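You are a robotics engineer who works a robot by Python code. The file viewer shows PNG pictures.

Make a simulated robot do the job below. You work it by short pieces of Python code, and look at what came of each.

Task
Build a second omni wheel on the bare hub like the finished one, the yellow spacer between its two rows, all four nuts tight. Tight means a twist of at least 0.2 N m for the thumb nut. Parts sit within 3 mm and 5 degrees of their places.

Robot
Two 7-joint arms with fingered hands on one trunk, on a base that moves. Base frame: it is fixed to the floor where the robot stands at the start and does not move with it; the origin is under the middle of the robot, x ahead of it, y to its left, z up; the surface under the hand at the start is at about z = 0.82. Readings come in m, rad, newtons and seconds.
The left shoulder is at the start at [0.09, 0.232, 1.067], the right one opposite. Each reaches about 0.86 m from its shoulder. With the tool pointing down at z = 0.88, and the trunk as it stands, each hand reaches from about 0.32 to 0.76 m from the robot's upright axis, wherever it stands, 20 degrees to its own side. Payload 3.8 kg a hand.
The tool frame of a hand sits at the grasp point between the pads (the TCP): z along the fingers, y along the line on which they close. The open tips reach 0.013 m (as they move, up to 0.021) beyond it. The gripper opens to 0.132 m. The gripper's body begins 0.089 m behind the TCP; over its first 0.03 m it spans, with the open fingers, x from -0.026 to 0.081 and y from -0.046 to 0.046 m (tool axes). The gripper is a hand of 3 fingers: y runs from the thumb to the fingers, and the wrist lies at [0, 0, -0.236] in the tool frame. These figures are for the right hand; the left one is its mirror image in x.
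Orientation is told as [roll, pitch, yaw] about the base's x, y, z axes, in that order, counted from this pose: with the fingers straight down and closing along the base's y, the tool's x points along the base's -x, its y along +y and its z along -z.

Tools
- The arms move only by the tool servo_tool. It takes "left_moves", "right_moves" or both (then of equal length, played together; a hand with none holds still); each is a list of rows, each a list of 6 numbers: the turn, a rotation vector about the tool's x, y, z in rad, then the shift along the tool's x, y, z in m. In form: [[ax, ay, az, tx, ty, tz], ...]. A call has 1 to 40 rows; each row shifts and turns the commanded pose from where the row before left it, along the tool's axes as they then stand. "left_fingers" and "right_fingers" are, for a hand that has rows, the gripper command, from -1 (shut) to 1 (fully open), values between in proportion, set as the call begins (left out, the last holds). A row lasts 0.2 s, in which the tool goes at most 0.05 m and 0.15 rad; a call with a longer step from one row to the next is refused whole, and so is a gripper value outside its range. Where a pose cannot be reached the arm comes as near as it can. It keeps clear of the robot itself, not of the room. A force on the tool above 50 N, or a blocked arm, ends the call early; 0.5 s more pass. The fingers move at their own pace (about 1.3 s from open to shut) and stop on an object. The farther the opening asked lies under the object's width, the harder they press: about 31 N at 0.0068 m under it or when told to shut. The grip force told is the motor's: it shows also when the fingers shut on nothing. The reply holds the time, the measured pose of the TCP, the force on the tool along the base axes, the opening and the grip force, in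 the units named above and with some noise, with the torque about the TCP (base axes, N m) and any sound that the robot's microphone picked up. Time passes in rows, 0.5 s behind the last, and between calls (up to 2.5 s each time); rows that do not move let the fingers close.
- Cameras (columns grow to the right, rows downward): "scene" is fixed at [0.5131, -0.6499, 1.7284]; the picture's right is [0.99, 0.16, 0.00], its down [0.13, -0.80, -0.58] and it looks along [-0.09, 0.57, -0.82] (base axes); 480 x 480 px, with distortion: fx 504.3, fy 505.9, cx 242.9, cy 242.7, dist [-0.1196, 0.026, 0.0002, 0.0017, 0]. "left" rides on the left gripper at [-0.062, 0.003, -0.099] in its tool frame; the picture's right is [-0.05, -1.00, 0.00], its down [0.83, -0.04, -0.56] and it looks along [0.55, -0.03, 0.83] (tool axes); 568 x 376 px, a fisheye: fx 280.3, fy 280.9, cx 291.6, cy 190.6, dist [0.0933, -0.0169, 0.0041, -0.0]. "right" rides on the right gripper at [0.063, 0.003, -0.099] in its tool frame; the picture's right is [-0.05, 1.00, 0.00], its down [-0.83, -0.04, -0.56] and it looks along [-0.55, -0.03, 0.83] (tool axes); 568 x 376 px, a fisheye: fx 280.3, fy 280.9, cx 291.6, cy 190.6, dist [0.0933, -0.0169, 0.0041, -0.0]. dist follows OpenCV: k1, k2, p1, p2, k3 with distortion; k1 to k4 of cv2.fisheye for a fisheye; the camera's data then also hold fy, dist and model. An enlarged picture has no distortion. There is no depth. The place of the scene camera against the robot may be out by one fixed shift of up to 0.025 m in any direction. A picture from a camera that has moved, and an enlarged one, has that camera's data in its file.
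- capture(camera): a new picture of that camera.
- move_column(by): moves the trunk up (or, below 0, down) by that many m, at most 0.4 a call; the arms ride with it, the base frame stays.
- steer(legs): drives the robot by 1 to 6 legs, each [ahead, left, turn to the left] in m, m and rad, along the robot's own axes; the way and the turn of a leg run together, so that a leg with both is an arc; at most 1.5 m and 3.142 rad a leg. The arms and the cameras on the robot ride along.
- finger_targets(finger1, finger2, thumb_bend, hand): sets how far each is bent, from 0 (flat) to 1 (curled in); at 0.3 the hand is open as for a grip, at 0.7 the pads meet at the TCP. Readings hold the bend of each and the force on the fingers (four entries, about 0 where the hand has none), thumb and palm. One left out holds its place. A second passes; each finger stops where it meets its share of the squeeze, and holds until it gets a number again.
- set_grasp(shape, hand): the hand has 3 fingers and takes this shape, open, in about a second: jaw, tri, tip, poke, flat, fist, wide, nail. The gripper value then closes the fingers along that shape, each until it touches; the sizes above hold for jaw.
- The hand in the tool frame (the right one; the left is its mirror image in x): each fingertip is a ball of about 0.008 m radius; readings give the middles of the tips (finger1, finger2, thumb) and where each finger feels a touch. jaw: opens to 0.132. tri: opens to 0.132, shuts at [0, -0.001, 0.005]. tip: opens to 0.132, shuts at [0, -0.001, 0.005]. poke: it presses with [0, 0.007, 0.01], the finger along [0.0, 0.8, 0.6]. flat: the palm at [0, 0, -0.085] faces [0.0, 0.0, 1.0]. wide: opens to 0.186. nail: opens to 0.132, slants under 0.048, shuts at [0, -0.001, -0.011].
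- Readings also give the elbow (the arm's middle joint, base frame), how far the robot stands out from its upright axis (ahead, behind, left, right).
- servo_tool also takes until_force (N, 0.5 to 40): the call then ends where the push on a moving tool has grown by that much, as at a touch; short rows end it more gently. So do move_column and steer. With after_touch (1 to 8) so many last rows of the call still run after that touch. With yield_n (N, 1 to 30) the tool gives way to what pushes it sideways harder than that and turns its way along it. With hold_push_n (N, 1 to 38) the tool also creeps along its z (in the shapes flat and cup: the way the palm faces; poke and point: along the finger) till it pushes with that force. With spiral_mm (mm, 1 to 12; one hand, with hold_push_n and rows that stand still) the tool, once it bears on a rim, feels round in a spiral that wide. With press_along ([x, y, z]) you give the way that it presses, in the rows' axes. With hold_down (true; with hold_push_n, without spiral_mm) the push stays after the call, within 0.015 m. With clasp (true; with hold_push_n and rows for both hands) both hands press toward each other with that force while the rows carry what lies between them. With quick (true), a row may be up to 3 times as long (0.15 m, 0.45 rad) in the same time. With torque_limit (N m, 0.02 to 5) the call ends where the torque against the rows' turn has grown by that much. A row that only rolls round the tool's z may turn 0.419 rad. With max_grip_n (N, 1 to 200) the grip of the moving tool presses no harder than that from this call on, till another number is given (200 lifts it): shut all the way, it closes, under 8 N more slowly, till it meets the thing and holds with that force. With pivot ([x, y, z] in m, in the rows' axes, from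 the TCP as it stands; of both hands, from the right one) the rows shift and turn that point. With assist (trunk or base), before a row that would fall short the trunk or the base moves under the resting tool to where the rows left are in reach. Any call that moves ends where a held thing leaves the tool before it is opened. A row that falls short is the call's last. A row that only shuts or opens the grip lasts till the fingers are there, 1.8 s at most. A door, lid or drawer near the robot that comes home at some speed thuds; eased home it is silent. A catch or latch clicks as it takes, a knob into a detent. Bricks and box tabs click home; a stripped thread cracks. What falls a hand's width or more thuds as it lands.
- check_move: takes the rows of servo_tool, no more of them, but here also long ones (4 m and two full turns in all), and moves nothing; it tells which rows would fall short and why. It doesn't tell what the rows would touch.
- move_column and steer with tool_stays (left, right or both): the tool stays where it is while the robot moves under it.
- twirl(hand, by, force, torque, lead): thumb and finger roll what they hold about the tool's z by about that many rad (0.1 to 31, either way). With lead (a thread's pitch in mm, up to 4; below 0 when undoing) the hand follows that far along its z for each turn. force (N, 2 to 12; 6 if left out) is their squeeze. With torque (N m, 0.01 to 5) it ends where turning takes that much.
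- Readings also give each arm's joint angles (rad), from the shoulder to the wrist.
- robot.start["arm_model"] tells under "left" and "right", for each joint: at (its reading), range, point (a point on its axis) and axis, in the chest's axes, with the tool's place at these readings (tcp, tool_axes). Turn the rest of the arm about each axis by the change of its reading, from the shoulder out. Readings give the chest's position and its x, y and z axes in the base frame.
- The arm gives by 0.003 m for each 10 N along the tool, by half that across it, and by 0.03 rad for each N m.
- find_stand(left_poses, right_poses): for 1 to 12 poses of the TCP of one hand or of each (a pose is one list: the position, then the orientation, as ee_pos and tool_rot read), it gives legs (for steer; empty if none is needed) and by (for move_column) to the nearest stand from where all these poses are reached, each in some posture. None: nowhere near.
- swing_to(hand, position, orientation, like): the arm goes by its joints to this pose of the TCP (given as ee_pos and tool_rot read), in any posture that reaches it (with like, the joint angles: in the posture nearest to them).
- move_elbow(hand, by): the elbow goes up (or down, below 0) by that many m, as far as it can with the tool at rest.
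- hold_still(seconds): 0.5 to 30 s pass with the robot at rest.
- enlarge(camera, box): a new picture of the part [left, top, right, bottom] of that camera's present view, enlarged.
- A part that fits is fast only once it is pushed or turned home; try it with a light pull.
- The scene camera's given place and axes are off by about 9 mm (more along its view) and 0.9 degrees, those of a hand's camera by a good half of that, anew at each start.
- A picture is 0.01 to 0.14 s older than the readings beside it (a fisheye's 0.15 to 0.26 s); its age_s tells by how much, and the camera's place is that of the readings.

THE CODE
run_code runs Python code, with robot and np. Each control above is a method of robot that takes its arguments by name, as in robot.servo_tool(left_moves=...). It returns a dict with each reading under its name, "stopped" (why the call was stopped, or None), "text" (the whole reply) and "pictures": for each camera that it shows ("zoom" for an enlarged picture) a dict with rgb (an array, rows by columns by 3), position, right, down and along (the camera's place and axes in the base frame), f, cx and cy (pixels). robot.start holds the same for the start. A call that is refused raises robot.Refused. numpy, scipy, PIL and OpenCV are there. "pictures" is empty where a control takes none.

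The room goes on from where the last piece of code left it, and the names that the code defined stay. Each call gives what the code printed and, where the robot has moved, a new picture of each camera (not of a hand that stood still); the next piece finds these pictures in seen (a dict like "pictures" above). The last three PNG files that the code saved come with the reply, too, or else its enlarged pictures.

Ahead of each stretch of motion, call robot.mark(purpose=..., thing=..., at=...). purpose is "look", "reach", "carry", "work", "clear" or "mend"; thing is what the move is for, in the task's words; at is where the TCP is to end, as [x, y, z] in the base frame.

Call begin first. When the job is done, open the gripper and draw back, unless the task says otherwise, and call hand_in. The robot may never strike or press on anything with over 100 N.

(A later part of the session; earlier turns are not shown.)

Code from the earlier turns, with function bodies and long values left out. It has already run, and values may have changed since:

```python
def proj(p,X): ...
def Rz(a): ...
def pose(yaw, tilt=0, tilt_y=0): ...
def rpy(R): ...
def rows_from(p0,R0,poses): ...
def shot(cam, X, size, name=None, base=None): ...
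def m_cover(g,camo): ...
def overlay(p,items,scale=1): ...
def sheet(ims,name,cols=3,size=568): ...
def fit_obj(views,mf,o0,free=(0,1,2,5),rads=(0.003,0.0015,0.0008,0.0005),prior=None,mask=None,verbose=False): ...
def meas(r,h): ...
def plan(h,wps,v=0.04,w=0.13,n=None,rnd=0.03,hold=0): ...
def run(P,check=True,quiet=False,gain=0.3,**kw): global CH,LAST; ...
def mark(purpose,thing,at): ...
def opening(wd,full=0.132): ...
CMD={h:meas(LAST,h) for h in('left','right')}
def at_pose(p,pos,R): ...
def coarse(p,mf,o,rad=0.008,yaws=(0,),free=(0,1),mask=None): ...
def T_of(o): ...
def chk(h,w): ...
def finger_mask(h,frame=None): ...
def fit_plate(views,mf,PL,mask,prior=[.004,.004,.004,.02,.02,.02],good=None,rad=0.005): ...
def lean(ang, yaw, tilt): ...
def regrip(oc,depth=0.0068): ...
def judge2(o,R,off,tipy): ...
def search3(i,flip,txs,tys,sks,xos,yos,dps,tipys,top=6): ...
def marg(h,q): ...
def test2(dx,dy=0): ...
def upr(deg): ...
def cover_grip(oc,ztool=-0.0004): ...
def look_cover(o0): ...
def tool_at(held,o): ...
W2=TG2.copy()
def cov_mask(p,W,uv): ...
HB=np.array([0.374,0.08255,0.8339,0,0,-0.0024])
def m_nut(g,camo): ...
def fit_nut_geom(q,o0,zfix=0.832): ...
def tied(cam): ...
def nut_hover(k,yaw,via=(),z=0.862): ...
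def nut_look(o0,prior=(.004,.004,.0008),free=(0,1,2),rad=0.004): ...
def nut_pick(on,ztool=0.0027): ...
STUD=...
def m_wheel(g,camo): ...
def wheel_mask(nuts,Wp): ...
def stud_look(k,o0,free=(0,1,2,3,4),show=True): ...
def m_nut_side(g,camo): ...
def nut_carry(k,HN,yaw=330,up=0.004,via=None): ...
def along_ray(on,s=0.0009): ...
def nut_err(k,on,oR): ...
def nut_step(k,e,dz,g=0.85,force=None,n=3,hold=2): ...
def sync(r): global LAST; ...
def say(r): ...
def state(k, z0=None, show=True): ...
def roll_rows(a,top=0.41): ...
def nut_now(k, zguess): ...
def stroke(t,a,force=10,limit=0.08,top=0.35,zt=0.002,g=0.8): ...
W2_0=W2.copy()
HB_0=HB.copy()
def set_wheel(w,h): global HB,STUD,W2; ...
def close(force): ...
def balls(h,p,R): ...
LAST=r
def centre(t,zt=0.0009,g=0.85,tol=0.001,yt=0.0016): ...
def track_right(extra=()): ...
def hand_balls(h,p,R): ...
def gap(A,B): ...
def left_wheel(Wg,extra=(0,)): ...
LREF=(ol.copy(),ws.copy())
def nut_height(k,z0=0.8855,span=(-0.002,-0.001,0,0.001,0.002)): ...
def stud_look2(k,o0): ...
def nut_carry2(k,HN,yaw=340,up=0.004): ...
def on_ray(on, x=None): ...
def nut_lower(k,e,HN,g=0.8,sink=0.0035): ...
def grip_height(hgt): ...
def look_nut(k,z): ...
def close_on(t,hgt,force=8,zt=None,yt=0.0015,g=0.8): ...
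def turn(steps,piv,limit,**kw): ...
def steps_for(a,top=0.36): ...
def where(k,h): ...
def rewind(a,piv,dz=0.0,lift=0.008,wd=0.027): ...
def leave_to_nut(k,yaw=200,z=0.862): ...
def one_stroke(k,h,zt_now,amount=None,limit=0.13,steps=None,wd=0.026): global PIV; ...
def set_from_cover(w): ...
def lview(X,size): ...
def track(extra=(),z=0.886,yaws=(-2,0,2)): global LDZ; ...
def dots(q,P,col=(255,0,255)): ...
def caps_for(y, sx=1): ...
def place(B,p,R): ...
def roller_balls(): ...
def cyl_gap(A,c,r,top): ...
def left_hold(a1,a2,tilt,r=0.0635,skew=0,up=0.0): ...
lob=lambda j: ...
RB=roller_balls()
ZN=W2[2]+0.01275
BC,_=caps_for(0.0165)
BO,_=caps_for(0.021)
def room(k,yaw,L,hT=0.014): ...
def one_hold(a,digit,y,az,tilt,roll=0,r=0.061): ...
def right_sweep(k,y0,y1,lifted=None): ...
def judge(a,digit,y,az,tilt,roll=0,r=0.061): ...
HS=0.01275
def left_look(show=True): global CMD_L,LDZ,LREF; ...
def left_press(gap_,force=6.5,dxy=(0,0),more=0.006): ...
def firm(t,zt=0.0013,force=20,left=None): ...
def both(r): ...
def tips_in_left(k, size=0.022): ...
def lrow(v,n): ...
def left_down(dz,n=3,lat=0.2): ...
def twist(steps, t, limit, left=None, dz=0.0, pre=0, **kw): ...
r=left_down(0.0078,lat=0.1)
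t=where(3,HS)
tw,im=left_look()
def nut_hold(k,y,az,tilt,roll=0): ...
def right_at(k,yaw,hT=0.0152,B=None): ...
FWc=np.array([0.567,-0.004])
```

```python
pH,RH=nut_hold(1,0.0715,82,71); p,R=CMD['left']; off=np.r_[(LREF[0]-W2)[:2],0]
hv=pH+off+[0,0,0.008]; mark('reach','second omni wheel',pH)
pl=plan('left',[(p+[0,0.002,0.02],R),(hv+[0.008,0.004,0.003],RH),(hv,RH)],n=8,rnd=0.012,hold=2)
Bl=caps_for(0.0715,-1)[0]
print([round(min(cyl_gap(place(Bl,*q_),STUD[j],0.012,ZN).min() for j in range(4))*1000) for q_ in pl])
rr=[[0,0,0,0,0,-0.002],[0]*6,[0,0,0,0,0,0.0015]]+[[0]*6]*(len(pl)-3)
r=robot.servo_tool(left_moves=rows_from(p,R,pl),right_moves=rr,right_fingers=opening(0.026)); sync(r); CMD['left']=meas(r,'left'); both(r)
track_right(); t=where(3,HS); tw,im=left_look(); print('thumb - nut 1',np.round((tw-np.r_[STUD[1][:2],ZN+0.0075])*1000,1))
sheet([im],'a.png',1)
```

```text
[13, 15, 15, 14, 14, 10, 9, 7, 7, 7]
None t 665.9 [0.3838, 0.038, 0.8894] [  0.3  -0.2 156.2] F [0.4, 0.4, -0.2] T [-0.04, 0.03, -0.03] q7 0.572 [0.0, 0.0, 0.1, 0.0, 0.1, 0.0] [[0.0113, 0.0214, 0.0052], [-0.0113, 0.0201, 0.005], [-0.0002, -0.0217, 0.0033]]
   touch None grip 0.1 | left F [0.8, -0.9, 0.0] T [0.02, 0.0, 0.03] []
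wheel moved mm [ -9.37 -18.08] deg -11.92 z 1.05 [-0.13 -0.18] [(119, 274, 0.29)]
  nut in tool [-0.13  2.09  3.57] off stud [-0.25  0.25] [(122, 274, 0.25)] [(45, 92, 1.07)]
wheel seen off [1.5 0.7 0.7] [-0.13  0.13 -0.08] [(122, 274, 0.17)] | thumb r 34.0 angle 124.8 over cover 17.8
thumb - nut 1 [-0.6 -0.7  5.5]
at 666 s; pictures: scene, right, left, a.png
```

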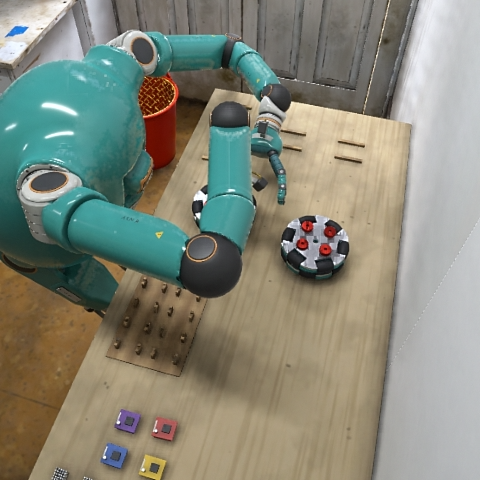

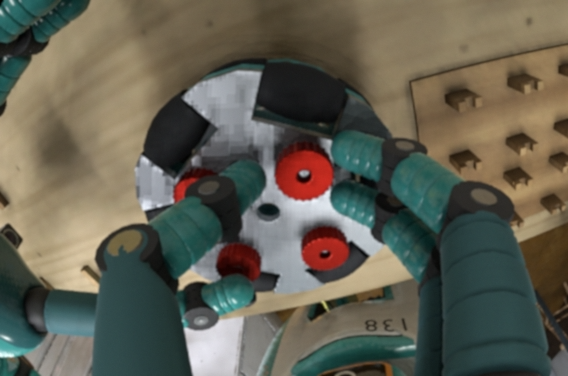

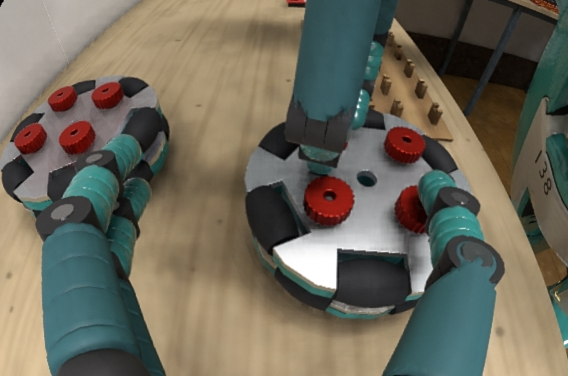

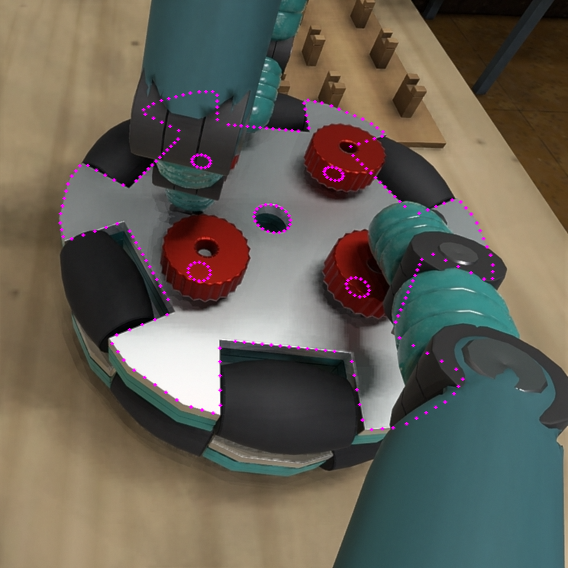

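```python
v=np.array([0.0008,0.001,-0.0082]); Rl=CMD['left'][1]; mark('work','second omni wheel',CMD['left'][0]+v)
lm=[[0,0,0]+[float(x) for x in Rl.T@(v*s)] for s in (0.45,0.33,0.22,0,0)]
r=robot.servo_tool(left_moves=lm,right_moves=[[0,0,0,0,0,0.0008]]+[[0]*6]*4); sync(r); CMD['left']=meas(r,'left'); both(r); print(r['left_finger forces'],r.get('left_touch'))
t=where(3,HS); tw,im=left_look(); print('thumb - nut 1',np.round((tw-np.r_[STUD[1][:2],ZN+0.0075])*1000,1))
sheet([im],'a.png',1)
```

```text
None t 667.1 [0.3843, 0.0397, 0.8869] [  0.3  -0.2 156.2] F [0.0, 0.5, 0.0] T [0.02, -0.01, 0.02] q7 0.572 [0.0, 0.1, 0.0, 0.0, 0.0, 0.1] [[0.0113, 0.0214, 0.0052], [-0.0113, 0.0201, 0.005], [-0.0002, -0.0217, 0.0033]]
   touch None grip 0.0 | left F [0.4, -0.9, 6.2] T [0.0, 0.5, 0.01] []
[0.1, 0.1, 0.0, 0.0, 6.2, 0.0] [None, None, [0.0052, -0.0779, 0.0079]]
  nut in tool [-0.04  1.87  2.49] off stud [-0.23  0.25] [(113, 274, 0.24)] [(44, 92, 1.04)]
wheel seen off [-1.   2.3  0.4] [-0.02  0.26 -0.01] [(131, 274, 0.16)] | thumb r 33.1 angle 122.8 over cover 12.3
thumb - nut 1 [ 0.9 -0.8  0.1]
at 667 s; pictures: scene, left, a.png
```

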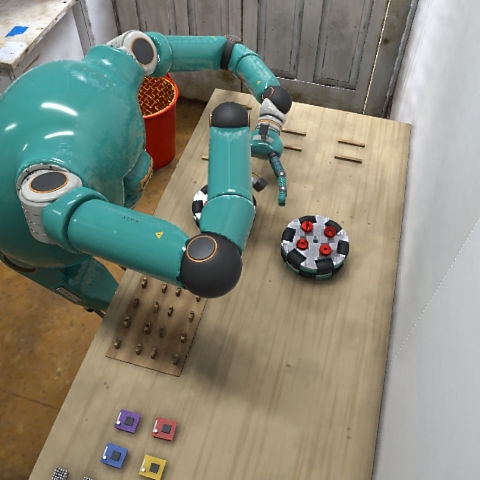

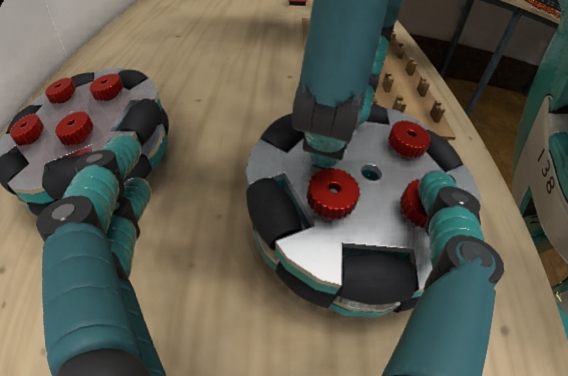

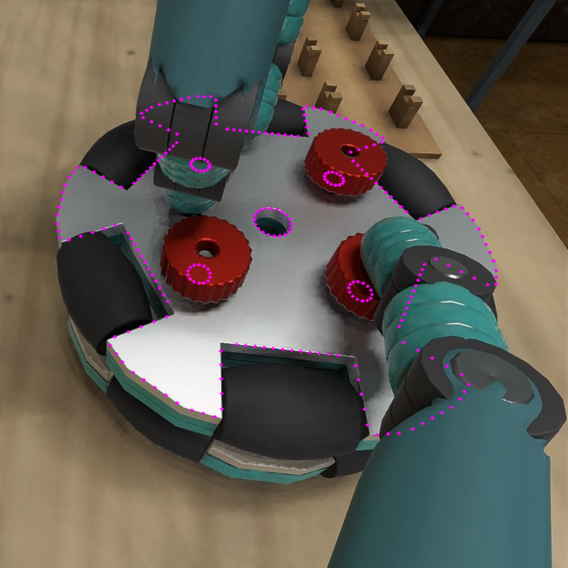

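```python
r=close_on(t,HS,8,zt=0.0024); both(r); print(r['right_mean force'],r['left_finger forces'])
t=where(3,HS); sheet([tips_in_left(3,0.03)],'a.png',1)
```

```text
None t 668.6 [0.3841, 0.0396, 0.8866] [  0.3  -0.2 156.2] F [0.1, -0.1, 0.0] T [-0.01, 0.02, 0.02] q7 0.572 [3.3, 2.4, 0.0, 0.0, 5.9, 0.0] [[0.0118, 0.017, 0.0049], [-0.0119, 0.0169, 0.0043], [-0.0005, -0.0164, 0.0044]]
None t 668.6 [0.3841, 0.0396, 0.8866] [  0.3  -0.2 156.2] F [0.1, -0.1, 0.0] T [-0.01, 0.02, 0.02] q7 0.572 [3.3, 2.4, 0.0, 0.0, 5.9, 0.0] [[0.0118, 0.017, 0.0049], [-0.0119, 0.0169, 0.0043], [-0.0005, -0.0164, 0.0044]]
   touch [[0.0069, 0.0123, 0.005], [-0.0061, 0.0122, 0.0047], [0.0016, -0.0096, 0.004]] grip 8.2 | left F [0.9, 0.2, 6.4] T [0.01, 0.47, -0.03] []
[0.2, 0.11, -0.05] [0.1, 0.0, 0.1, 0.0, 5.9, 0.0]
  nut in tool [0.06 1.76 2.25] off stud [-0.25  0.26] [(99, 274, 0.25)] [(33, 92, 1.24)]
TCP over cover 14.99 [(97, 274, 0.26)]
at 669 s; pictures: scene, right, a.png
```

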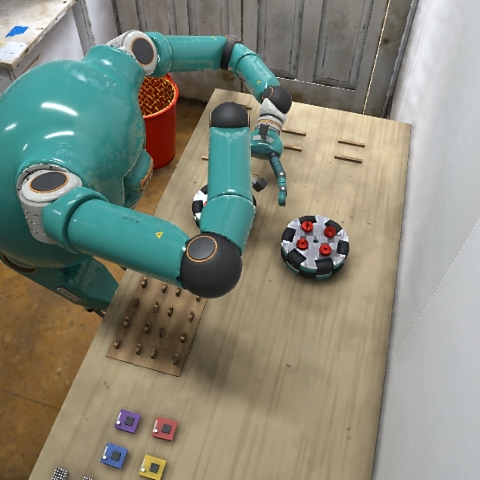

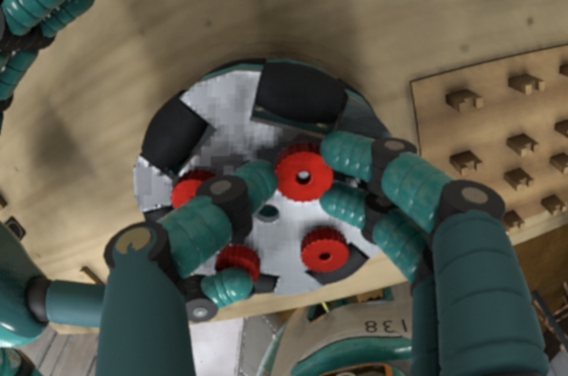

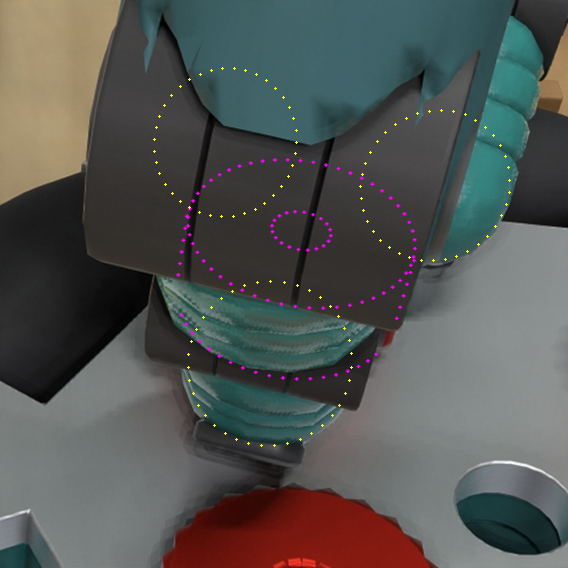

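```python
r=twist([0.05]*9,[0,0.0018],0.28,pre=2,max_grip_n=15)
track_right(); t=where(3,HS)
```

```text
None t 671.3 [0.3844, 0.0381, 0.8865] [  0.6  -0.2 130.6] F [-0.6, 0.5, 1.0] T [-0.01, 0.05, 0.08] q7 1.009 [9.4, 6.1, 0.0, 0.1, 13.6, 0.0] [[0.0113, 0.0154, 0.0054], [-0.0113, 0.0159, 0.0057], [-0.0005, -0.0164, 0.0044]]
   touch [[0.0079, 0.0125, 0.0043], [-0.0082, 0.0112, 0.006], [0.0006, -0.0105, 0.0041]] grip 14.9 | left F [-0.3, -1.3, 6.3] T [0.0, 0.48, 0.02] []
   turned 0.447 of 0.45
wheel moved mm [ -9.43 -17.26] deg -12.22 z -0.32 [-0.16 -0.41] [(97, 274, 0.25)]
  nut in tool [-0.22  1.95  1.89] off stud [-0.06  0.43] [(99, 274, 0.24)] [(29, 92, 1.31)]
at 671 s; pictures: scene, right, 2642_zoom.png, 2644_zoom.png, 2646_zoom.png
```

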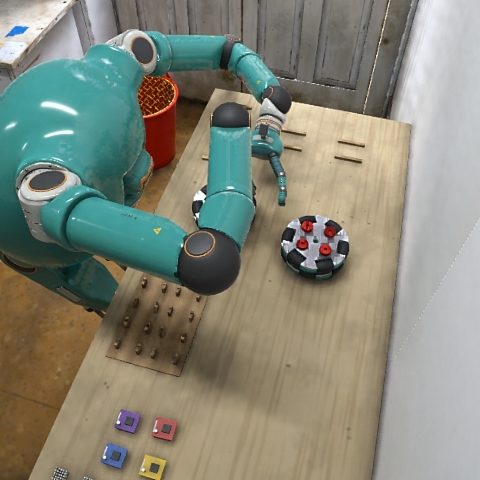

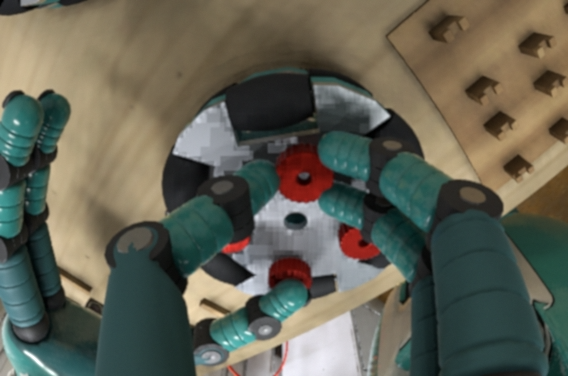

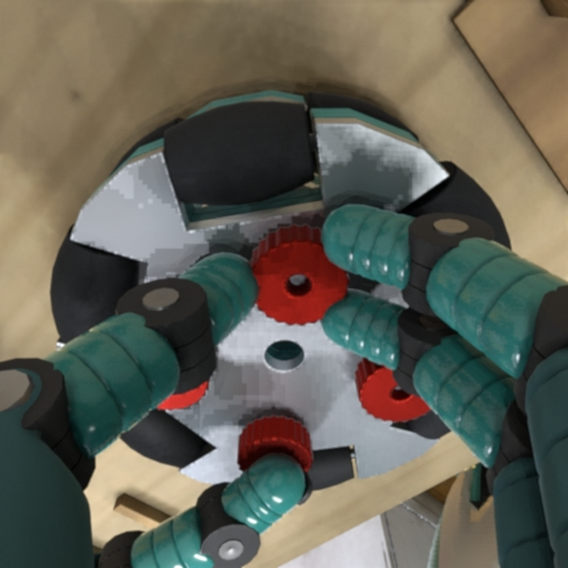

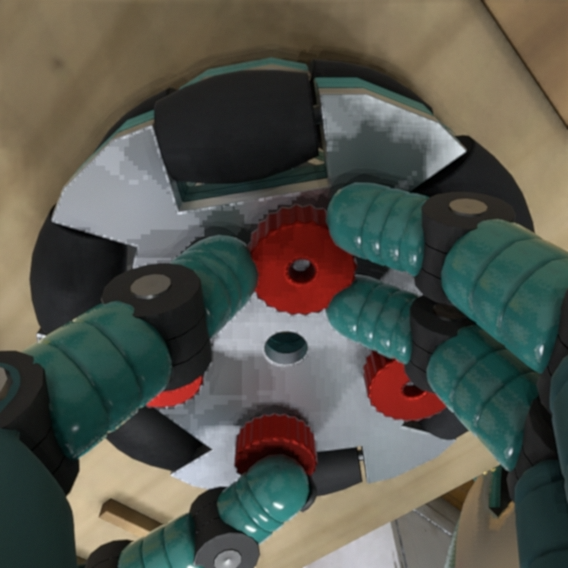

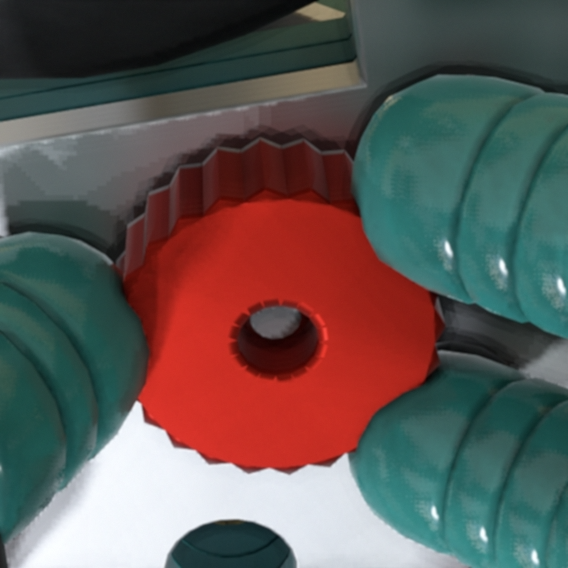

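```python
r=twist([0.05]*9,[0,0.0019],0.22,dz=-0.0005)
track_right(); t=where(3,HS)
```

```text
None t 673.6 [0.3842, 0.0355, 0.8884] [  0.7   0.2 104.9] F [-0.2, -4.3, -0.1] T [-0.02, -0.02, 0.21] q7 1.447 [11.8, 6.3, 0.0, 0.0, 11.9, 0.0] [[0.0124, 0.0148, 0.0039], [-0.0124, 0.0157, 0.0046], [0.0001, -0.0161, 0.0035]]
   touch [[0.0072, 0.0119, 0.005], [-0.0085, 0.0123, 0.0046], [-0.0006, -0.0099, 0.0043]] grip 14.8 | left F [0.9, 0.9, 5.6] T [0.03, 0.5, -0.03] []
   turned 0.448 of 0.45
wheel moved mm [ -8.44 -17.19] deg -15.82 z 1.21 [-0.04 -0.02] [(95, 274, 0.36)]
  nut in tool [-1.17  2.    2.27] off stud [-0.06  0.46] [(102, 274, 0.34)] [(35, 92, 0.91)]
at 674 s; pictures: scene, right, 2650_zoom.png, 2652_zoom.png, 2654_zoom.png
```

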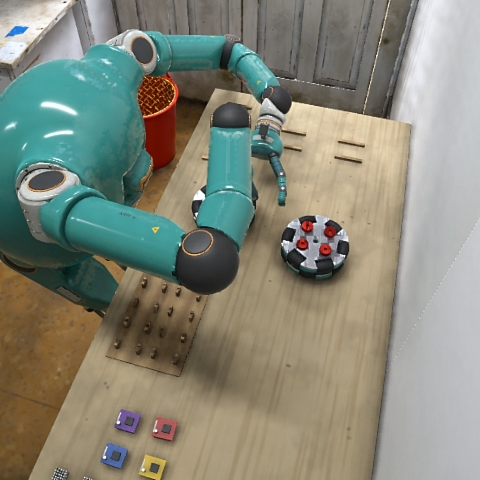

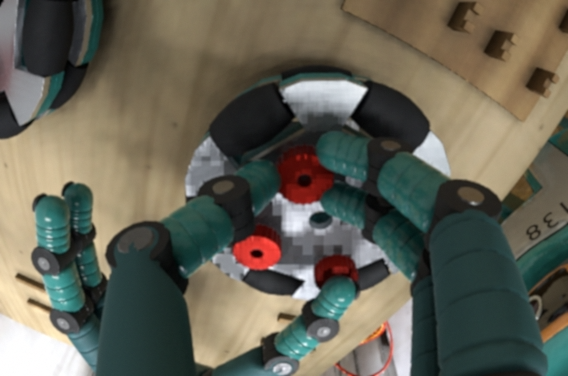

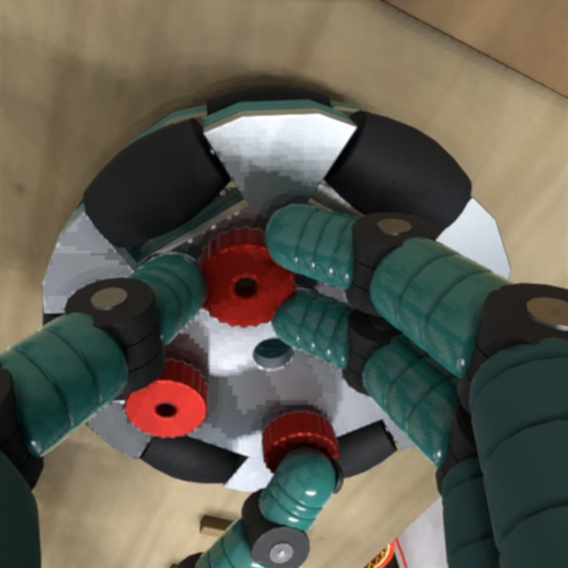

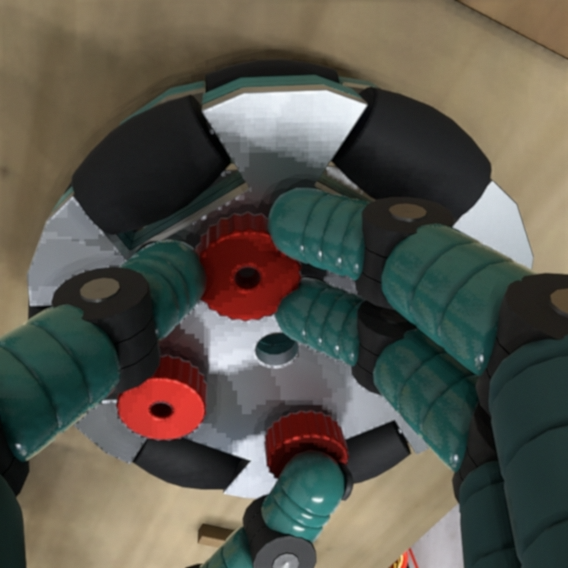

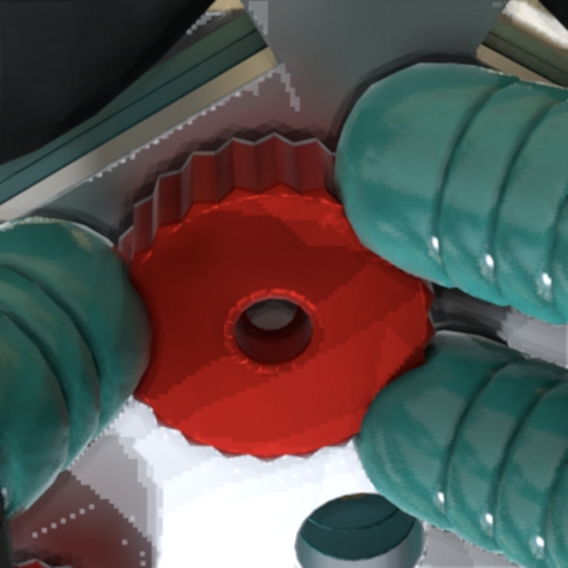

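```python
def wheel_by_left():
    nuts=[np.r_[STUD[j][:2],ZN,0,0,0] for j in range(4)]; mk=wheel_mask(nuts,W2)
    q=at_pose(shot('left',W2[:3],0.085),*CMD['left']); o,i=fit_plate([q],m_cover,coarse(q,m_cover,W2,0.005,(-4,-2,0,2,4),mask=mk),mk,prior=[.004]*3+[.01,.01,.08])
    w=W2.copy(); w[5]=o[5]; w[:2]=0.5*(o[:2]+W2[:2]); set_from_cover(w); print('   left camera: wheel moved mm',np.round((o-W2_0)[:2]*1000,1),'deg',round(np.degrees((HB-HB_0)[5]),2),'tilt',np.round(np.degrees(o[3:5]),2),i); return overlay(q,[(m_cover,o)])
wheel_by_left()
r=twist([0.04]*6+[0],[-0.0005,0.002],0.11)
im=wheel_by_left(); t=where(3,HS); sheet([im],'a.png',1)
```

```text
left camera: wheel moved mm [-10.7 -16.6] deg -12.99 tilt [-0.15  0.07] [(109, 274, 0.18)]
None t 675.0 [0.3854, 0.0352, 0.8877] [ 0.5  0.5 91.2] F [-1.5, -4.6, 0.4] T [-0.02, 0.02, 0.21] q7 1.681 [10.6, 7.1, 0.0, 0.0, 12.6, 0.0] [[0.0124, 0.0148, 0.0039], [-0.0113, 0.0168, 0.0052], [0.0001, -0.0161, 0.0035]]
   touch [[0.008, 0.0113, 0.0048], [-0.009, 0.0121, 0.0047], [0.0001, -0.0103, 0.0043]] grip 15.1 | left F [0.0, 0.2, 6.9] T [0.03, 0.5, -0.02] []
   turned 0.239 of 0.24
   left camera: wheel moved mm [-10.6 -16.7] deg -12.94 tilt [-0.15  0.15] [(119, 274, 0.19)]
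  nut in tool [-1.45  2.21  2.28] off stud [-0.04  0.52] [(93, 274, 0.27)] [(30, 92, 1.04)]
at 675 s; pictures: scene, right, a.png
```

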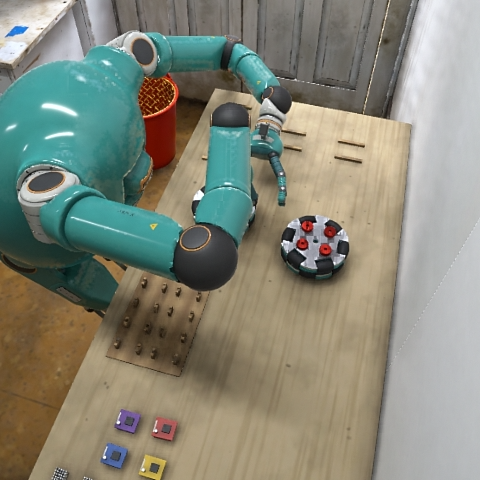

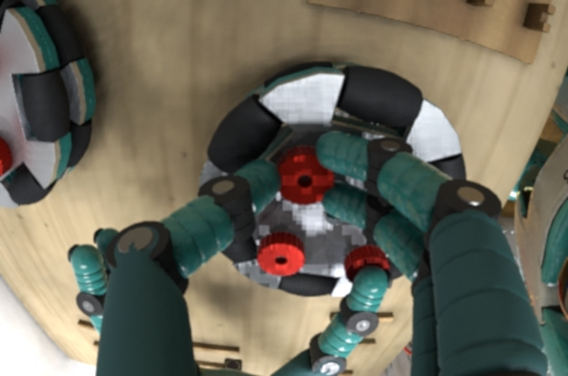

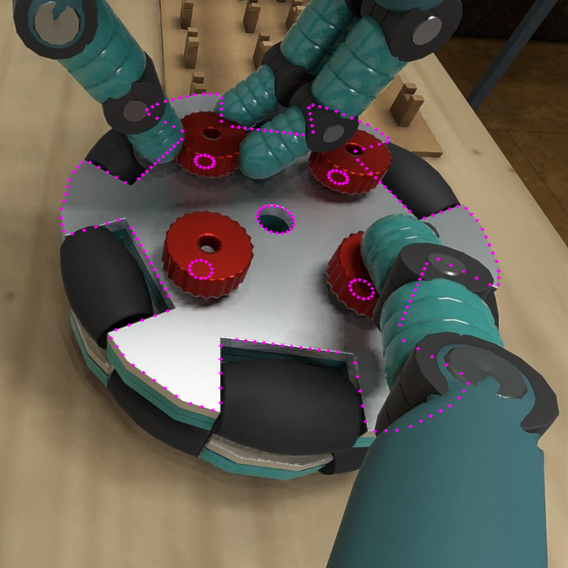

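```python
from scipy.ndimage import map_coordinates
def knurl(k,show=False):
    # the turn of nut k's 24 teeth (degrees, mod 15) as the standing left camera sees them
    q=lview(np.r_[STUD[k][:2],ZN-0.004],0.018); fm=finger_mask('right')
    n,i=fit_obj([q],m_nut_side,coarse(q,m_nut_side,np.r_[STUD[k][:2],ZN,0,0,0],0.002,mask=fm),(0,1),rads=(0.0008,0.0005),prior=[.001,.001],mask=fm)
    v=q['position']-n[:3]; a0=np.arctan2(v[1],v[0]); a=a0+np.radians(np.linspace(-52.5,52.5,211)); g=q['rgb'].astype(float); prof=[]; red=[]
    for dz in (0.002,0.0035,0.005,0.0065):
        uv=proj(q,np.c_[n[0]+0.0116*np.cos(a),n[1]+0.0116*np.sin(a),0*a+n[2]-dz]); c=[map_coordinates(g[...,j],[uv[:,1],uv[:,0]],order=1) for j in range(3)]
        prof.append(c[0]); red.append(c[0]>1.8*c[1])
    prof=np.mean(prof,0); ok=np.all(red,0)
    from scipy.ndimage import uniform_filter1d
    hp=(prof-uniform_filter1d(prof,30))*ok; ok2=uniform_filter1d(ok*1.0,15)>0.99; z=(hp*ok2*np.exp(-24j*a)).sum()
    ph=(-np.degrees(np.angle(z))/24)%15; print('   knurl of nut',k,round(ph,1),'seen over',int(ok2.sum()/2),'deg, strength',round(abs(z)/max(1,ok2.sum()),1)); return ph,overlay(q,[(m_nut_side,n)])
left_look(); ph0,im0=knurl(3)
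r=twist([0.04,0.04,0.04,0],[-0.0008,0.002],0.13,pre=2,max_grip_n=22)
ph1,im1=knurl(3); wheel_by_left(); t=where(3,HS); sheet([im0,im1],'a.png',2)
```

```text
wheel seen off [-0.6  0.1  0.1] [-0.12  0.18 -0.02] [(122, 274, 0.18)] | thumb r 33.5 angle 121.3 over cover 12.6
   knurl of nut 3 5.3 seen over 97 deg, strength 4.9
None t 676.3 [0.385, 0.035, 0.8878] [ 0.4  0.4 84.2] F [-0.5, -4.6, 0.3] T [-0.04, -0.02, 0.28] q7 1.803 [14.7, 8.9, 0.0, 0.0, 19.3, 0.1] [[0.0115, 0.0148, 0.004], [-0.0116, 0.0154, 0.005], [0.0001, -0.0161, 0.0035]]
   touch [[0.0085, 0.0098, 0.004], [-0.009, 0.012, 0.0053], [0.0, -0.0099, 0.0029]] grip 20.6 | left F [-0.1, 0.1, 6.9] T [0.04, 0.51, -0.06] []
   turned 0.122 of 0.12
   knurl of nut 3 13.5 seen over 101 deg, strength 5.3
   left camera: wheel moved mm [-10.7 -16.7] deg -13.14 tilt [-0.12  0.14] [(120, 274, 0.16)]
  nut in tool [-1.65  2.25  2.26] off stud [0.05 0.59] [(93, 274, 0.28)] [(28, 92, 1.22)]
at 676 s; pictures: scene, right, a.png
```

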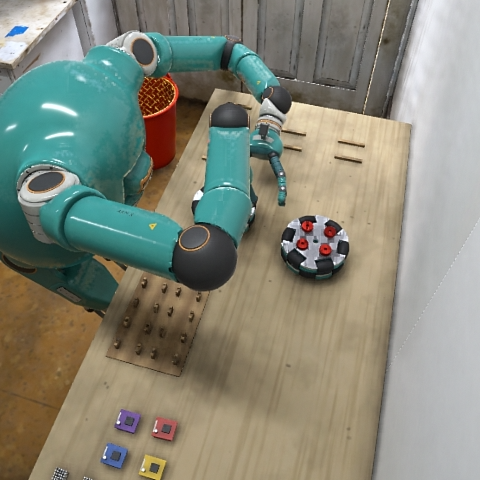

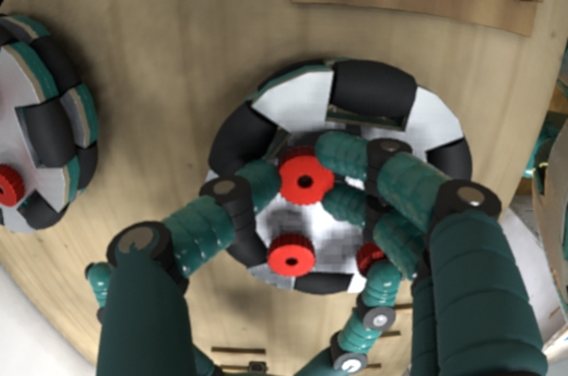

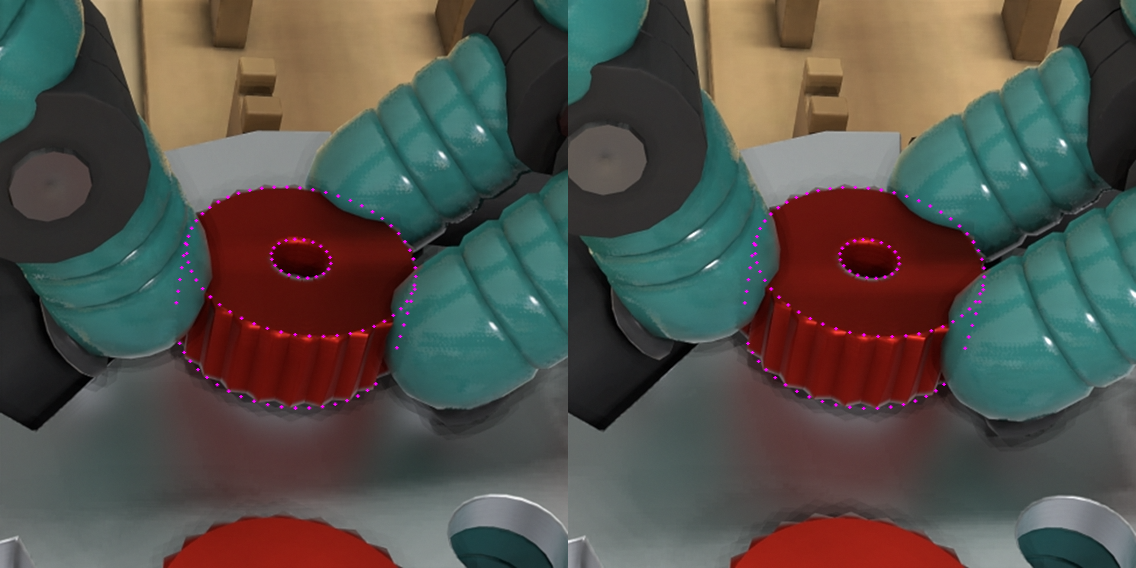

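```python
def twist(steps,t,limit,left=None,dz=0.0,pre=0,side=(0,0),**kw):
    # roll about the nut's axis (t: the nut in the tool), row by row; side: a base-frame shift spread over the rows
    rows=[[0,0,0,0,0,float(dz)]]*(1 if (dz or pre) else 0)+[[0]*6]*max(0,pre-1); c=np.r_[t[:2],0]; Rn=CMD['right'][1].copy(); n=sum(1 for a in steps if a)
    for a in steps:
        s=c-Rz(a)@c+(Rn.T@np.r_[side,0]/n if a else 0); rows.append([0,0,float(a),float(s[0]),float(s[1]),0]); Rn=Rn@Rz(a)
    if left is not None: kw['left_moves']=lrow(left,len(rows))
    mark('work','thumb nut',CMD['right'][0]); y0=LAST['right_tool_rot'][2]
    r=robot.servo_tool(right_moves=rows,torque_limit=limit,**kw); sync(r); CMD['left']=meas(r,'left'); both(r)
    print('   turned',round((y0-r['right_tool_rot'][2]+np.pi)%(2*np.pi)-np.pi,3),'of',round(sum(steps),3)); return r
r=twist([0.045]*4+[0],[-0.0012,0.0022],0.12,dz=-0.0003,side=(0,-0.0006))
ph2,im1=knurl(3); wheel_by_left(); t=where(3,HS); sheet([im1],'a.png',1)
```

```text
None t 677.9 [0.3849, 0.0347, 0.8878] [ 0.3  0.6 74.2] F [-0.4, -3.3, 0.0] T [-0.01, -0.01, 0.29] q7 1.977 [15.4, 9.2, 0.1, 0.1, 20.0, 0.1] [[0.0123, 0.0137, 0.0044], [-0.0126, 0.0171, 0.0049], [0.0001, -0.0161, 0.0035]]
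   touch [[0.0088, 0.0098, 0.0041], [-0.0086, 0.0118, 0.0046], [0.001, -0.0101, 0.0044]] grip 20.4 | left F [1.6, 0.8, 6.4] T [0.04, 0.53, -0.04] []
   turned 0.175 of 0.18
   knurl of nut 3 5.4 seen over 88 deg, strength 5.1
   left camera: wheel moved mm [-10.5 -16.6] deg -13.15 tilt [-0.08  0.13] [(124, 274, 0.19)]
  nut in tool [-1.14  2.29  2.13] off stud [-0.    0.48] [(93, 274, 0.37)] [(28, 92, 1.14)]
at 678 s; pictures: scene, right, a.png
```

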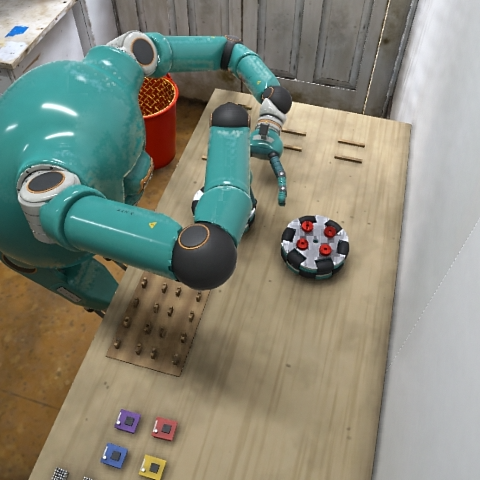

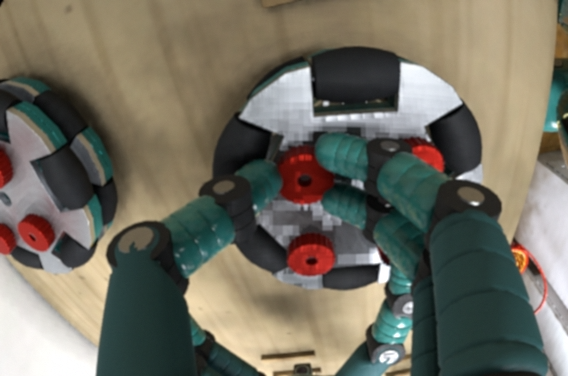

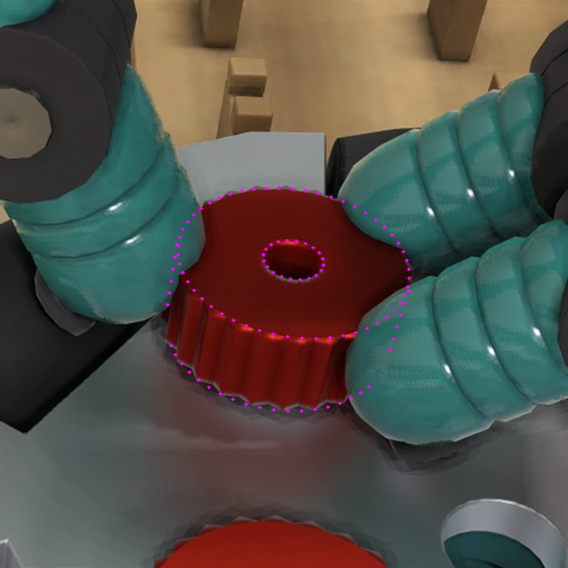

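```python
TIGHT={3:(ph2,np.degrees((HB-HB_0)[5]))}
RB=roller_balls(); YW=np.arange(40,361,10)
def windows(k,A,need=6):
    g=np.array([gap(right_at(k,y,B=BC),A)*1000 for y in YW]); ok=g>=need; out=[]; s=None
    for y,o in zip(list(YW)+[None],list(ok)+[False]):
        if o and s is None: s=y
        if not o and s is not None: out.append((int(s),int(last))); s=None
        last=y
    return out
for k in (2,0,1): print('rollers at stud',k,{int(y):round(gap(right_at(k,y,B=BC),RB)*1000+1.5) for y in YW[::2]})
for kh,k in ((1,0),(2,0),(0,1),(3,1)):
  for y in (0.0715,0.095):
    for az in (65,82,97):
      for tilt in (71,):
        p,R=nut_hold(kh,y,az,tilt); B,tg=caps_for(y,-1); A=place(B,p,R); own=(tg[:,0]==2)&((tg[:,1]==0)|(tg[:,1]==9))
        g=[cyl_gap(A,W2,0.0704,W2[2]).min(),gap(A,RB),min(cyl_gap(A[~own] if j==kh else A,STUD[j],0.012,ZN).min() for j in range(4)),cyl_gap(A,FWc,0.073,0.8765).min()]
        print('on',kh,'for',k,'y',y,'az',az,np.round(np.array(g)*1000),windows(k,A),chk('left',[(p+[0,0,0.01],R),(p,R)])[:9])
A=place(Bl,*CMD['left']); print('now, stud 2',windows(2,A,10),'stud 0',windows(0,A))
```

```text
rollers at stud 2 {40: 0, 60: -1, 80: 1, 100: 3, 120: 0, 140: -1, 160: 0, 180: 4, 200: 9, 220: 7, 240: 3, 260: 1, 280: 1, 300: 2, 320: 4, 340: 9, 360: 8}
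rollers at stud 0 {40: 7, 60: 3, 80: 1, 100: 1, 120: 2, 140: 4, 160: 9, 180: 8, 200: 3, 220: 0, 240: -1, 260: 1, 280: 3, 300: 0, 320: -1, 340: 0, 360: 4}
rollers at stud 1 {40: 1, 60: 2, 80: 0, 100: -1, 120: 0, 140: 5, 160: 8, 180: 8, 200: 3, 220: 1, 240: 1, 260: 1, 280: 4, 300: 7, 320: 8, 340: 2, 360: 0}
on 1 for 0 y 0.0715 az 65 [12. 16.  4. 16.] [(130, 140), (290, 310)] every row
on 1 for 0 y 0.0715 az 82 [12. 17.  4. 32.] [(130, 170), (290, 350)] every row
on 1 for 0 y 0.0715 az 97 [12. 16.  4. 61.] [(130, 200), (290, 360)] every row
on 1 for 0 y 0.095 az 65 [12. 16.  6. -4.] [] every row
on 1 for 0 y 0.095 az 82 [12. 13. 12.  2.] [(130, 150), (290, 310)] every row
on 1 for 0 y 0.095 az 97 [12. 12. 12. 47.] [(130, 160), (290, 320)] every row
on 2 for 0 y 0.0715 az 65 [12. 18.  4. 15.] [] every row
on 2 for 0 y 0.0715 az 82 [12. 17.  4. 14.] [] every row
on 2 for 0 y 0.0715 az 97 [12. 17.  4. 35.] [] every row
on 2 for 0 y 0.095 az 65 [12. 19.  6. -4.] [] every row
on 2 for 0 y 0.095 az 82 [12. 19. 10. -4.] [] every row
on 2 for 0 y 0.095 az 97 [12. 19.  8.  9.] [] every row
on 0 for 1 y 0.0715 az 65 [12. 15.  4. -4.] [(40, 40), (120, 200), (330, 360)] every row
on 0 for 1 y 0.0715 az 82 [12. 17.  4. -2.] [(40, 40), (140, 200), (340, 360)] every row
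on 0 for 1 y 0.0715 az 97 [12. 16.  4. 32.] [(40, 40), (150, 200), (350, 360)] every row
on 0 for 1 y 0.095 az 65 [12. 11. 12. -4.] [(40, 50), (110, 200), (320, 360)] every row
on 0 for 1 y 0.095 az 82 [12. 12. 12. -4.] [(40, 50), (110, 200), (320, 360)] every row
on 0 for 1 y 0.095 az 97 [12. 14. 12. 34.] [(40, 50), (110, 200), (320, 360)] every row
on 3 for 1 y 0.0715 az 65 [12. 19.  4. -4.] [(40, 50), (90, 190), (280, 360)] every row
on 3 for 1 y 0.0715 az 82 [12. 19.  4. -4.] [(120, 170), (310, 360)] every row
on 3 for 1 y 0.0715 az 97 [12. 19.  4. -4.] [(150, 160), (340, 360)] every row
on 3 for 1 y 0.095 az 65 [12. 14. 12. -4.] [(40, 360)] every row
on 3 for 1 y 0.095 az 82 [12. 18. 12. -4.] [(40, 360)] every row
on 3 for 1 y 0.095 az 97 [12. 19.  8. -4.] [(40, 60), (120, 220), (300, 360)] every row
now, stud 2 [(50, 130), (210, 280)] stud 0 [(140, 170), (290, 340)]
at 678 s; pictures: scene
```

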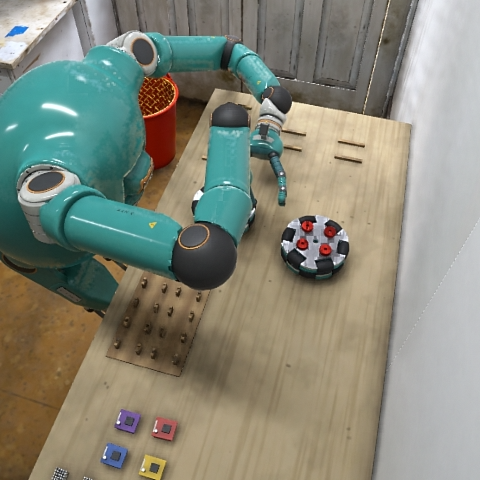

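```python
def to_nut(k,yaw,up=0.03,left=None,hT=0.0185,dry=False,lf=None):
    p,R=CMD['right']; y0=np.degrees(rpy(R)[2])%360; Rg=pose(yaw); tg=np.r_[STUD[k][:2],W2[2]+hT]-Rg@[0,0.0018,0]
    ps=[(p,R)]+plan('right',[(p+[0,0,up],R),((p+tg)/2+[0,0,up],pose((y0+yaw)/2)),(tg+[0,0,up-0.004],Rg),(tg,Rg)],v=0.025,w=0.15,rnd=0.008,hold=2)
    P={'right':ps}
    if left is not None: P['left']=left(len(ps))
    Ls=[place(Bl,*q_) for q_ in P.get('left',[CMD['left']]*len(ps))]
    print('to the left hand',[round(gap(place(BO,*q_),L_)*1000) for q_,L_ in zip(ps,Ls)])
    print('to the other nuts',[round(min(cyl_gap(place(BO,*q_),STUD[j],0.012,ZN).min() for j in range(4))*1000) for q_ in ps])
    if dry: print(robot.check_move(**{h+'_moves':rows_from(*CMD[h],v) for h,v in P.items()})['text'].split('\n')[0]); return
    mark('reach','thumb nut',tg-[0,0,0.0033]); r=run(P,quiet=True,right_fingers=opening(0.027),max_grip_n=8); sync(r); CMD['left']=meas(r,'left'); both(r); return r
to_nut(2,252,dry=True)
```

```text
to the left hand [19, 21, 31, 34, 36, 37, 40, 42, 45, 42, 37, 32, 27, 23, 20, 19, 18, 18, 20, 23, 27, 31, 34, 30, 26, 26, 26, 26]
to the other nuts [-1, 2, 18, 21, 21, 20, 20, 20, 20, 20, 21, 22, 23, 23, 22, 21, 20, 19, 19, 19, 19, 19, 19, 19, 6, 2, 2, 2]
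every row is in reach
at 678 s; pictures: scene
```

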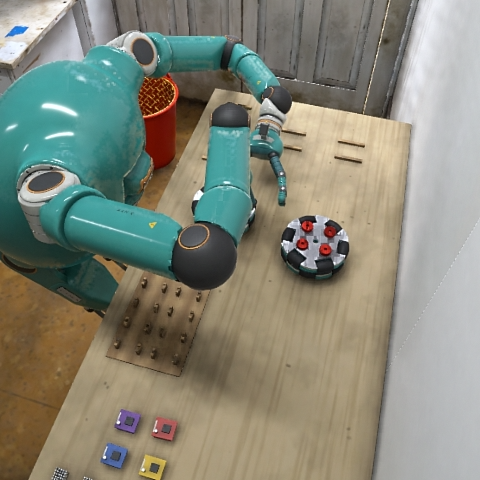

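```python
r=to_nut(2,252,up=0.026,hT=0.029)
track_right(); t=where(2,HS); left_look(); ph0,im0=knurl(2); knurl(3); sheet([im0],'a.png',1)
```

```text
to the left hand [19, 21, 29, 33, 35, 37, 39, 42, 45, 42, 37, 32, 28, 24, 21, 20, 20, 20, 22, 25, 29, 33, 36, 34, 27, 26, 26, 26]
to the other nuts [-1, 2, 16, 19, 18, 17, 18, 18, 19, 20, 21, 22, 24, 25, 24, 24, 23, 23, 23, 23, 23, 24, 24, 25, 14, 7, 7, 7]
None t 684.4 [0.3317, 0.0502, 0.9017] [   0.     0.3 -108.7] F [-0.1, 0.8, 0.5] T [0.0, -0.01, 0.02] q7 -0.857 [0.0, 0.0, 0.0, 0.0, 0.0, 0.0] [[0.0117, 0.0214, 0.0056], [-0.0127, 0.0214, 0.0044], [-0.0002, -0.022, 0.0042]]
   touch None grip 0.0 | left F [0.1, -0.9, 6.4] T [0.01, 0.51, 0.05] []
wheel moved mm [-11.11 -18.07] deg -13.03 z -0.31 [0.32 0.1 ] [(117, 274, 0.28)]
  nut in tool [-2.86  3.47 16.94] off stud [-0.   -0.01] [(126, 274, 0.32)] [(39, 92, 1.31)]
wheel seen off [-0.1  1.3 -0. ] [-0.12  0.09 -0.18] [(134, 274, 0.18)] | thumb r 33.3 angle 120.9 over cover 12.5
   knurl of nut 2 5.8 seen over 84 deg, strength 3.3
   knurl of nut 3 1.3 seen over 105 deg, strength 4.2
at 684 s; pictures: scene, right, a.png
```

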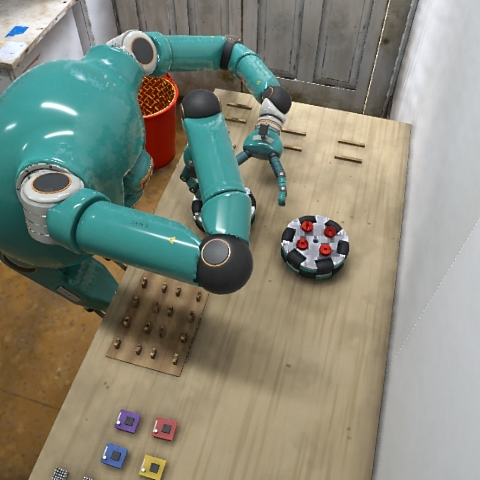

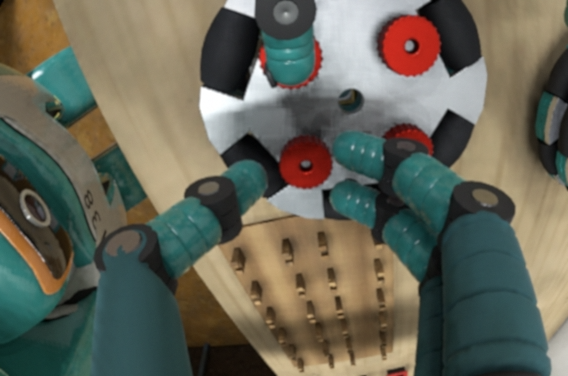

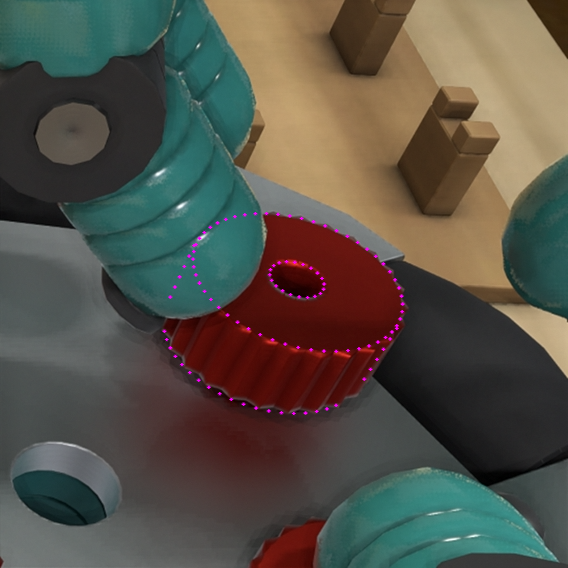

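```python
def descend(k,t,zt=0.0036):
    d=np.array(t)-[-0.0004,0.0016,zt]; d[:2]*=0.9; mark('reach','thumb nut',CMD['right'][0]+CMD['right'][1]@d)
    rows=[[0,0,0,float(d[0]),float(d[1]),float(0.25*d[2])],[0,0,0,0,0,float(0.45*d[2])],[0,0,0,0,0,float(0.3*d[2])],[0]*6,[0]*6]
    r=robot.servo_tool(right_moves=rows); sync(r); CMD['left']=meas(r,'left'); both(r); return where(k,HS)
def sound(r):
    f=np.array(r['right_finger forces']); tp=np.array(r['right_fingertips'])
    return f[0]+f[1]>2 and f[4]>2.5 and abs(r['right_contact_force'][2])<4 and (tp[0,1]+tp[1,1])/2-tp[2,1]>0.030
t=descend(2,t)
if abs(LAST['right_contact_force'][2])<2:
    r=close_on(t,HS,8,zt=0.0025); both(r); print('sound',sound(r)); t=where(2,HS)
```

```text
None t 685.4 [0.3322, 0.0482, 0.8898] [   0.     0.3 -108.7] F [0.4, -0.8, 1.7] T [0.0, 0.05, -0.01] q7 -0.859 [0.0, 0.0, 0.0, 0.1, 2.2, 0.0] [[0.0117, 0.0214, 0.0056], [-0.0127, 0.0214, 0.0044], [-0.0002, -0.022, 0.0042]]
   touch [None, None, [-0.0053, -0.0239, 0.0136]] grip 0.0 | left F [1.4, 1.0, 6.7] T [0.02, 0.51, 0.01] []
  nut in tool [-0.42  1.99  4.13] off stud [-0.  -0.1] [(120, 274, 0.37)] [(29, 92, 1.54)]
None t 686.5 [0.333, 0.0473, 0.8884] [   0.     0.3 -108.7] F [-0.4, 0.2, 0.4] T [0.01, -0.02, -0.01] q7 -0.862 [2.2, 2.6, 0.0, 0.0, 5.5, 0.1] [[0.012, 0.0165, 0.005], [-0.0116, 0.0168, 0.0058], [0.0003, -0.0168, 0.0026]]
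None t 686.5 [0.333, 0.0473, 0.8884] [   0.     0.3 -108.7] F [-0.4, 0.2, 0.4] T [0.01, -0.02, -0.01] q7 -0.862 [2.2, 2.6, 0.0, 0.0, 5.5, 0.1] [[0.012, 0.0165, 0.005], [-0.0116, 0.0168, 0.0058], [0.0003, -0.0168, 0.0026]]
   touch [[0.0079, 0.0111, 0.0048], [-0.0064, 0.012, 0.0037], [0.0009, -0.0109, 0.0041]] grip 5.5 | left F [1.8, -0.9, 5.4] T [0.03, 0.55, -0.03] []
sound True
  nut in tool [-0.67  1.93  2.48] off stud [-0.   -0.09] [(117, 274, 0.3)] [(24, 92, 1.55)]
at 687 s; pictures: scene, right, 2736_zoom.png, 2739_zoom.png, 2741_zoom.png
```

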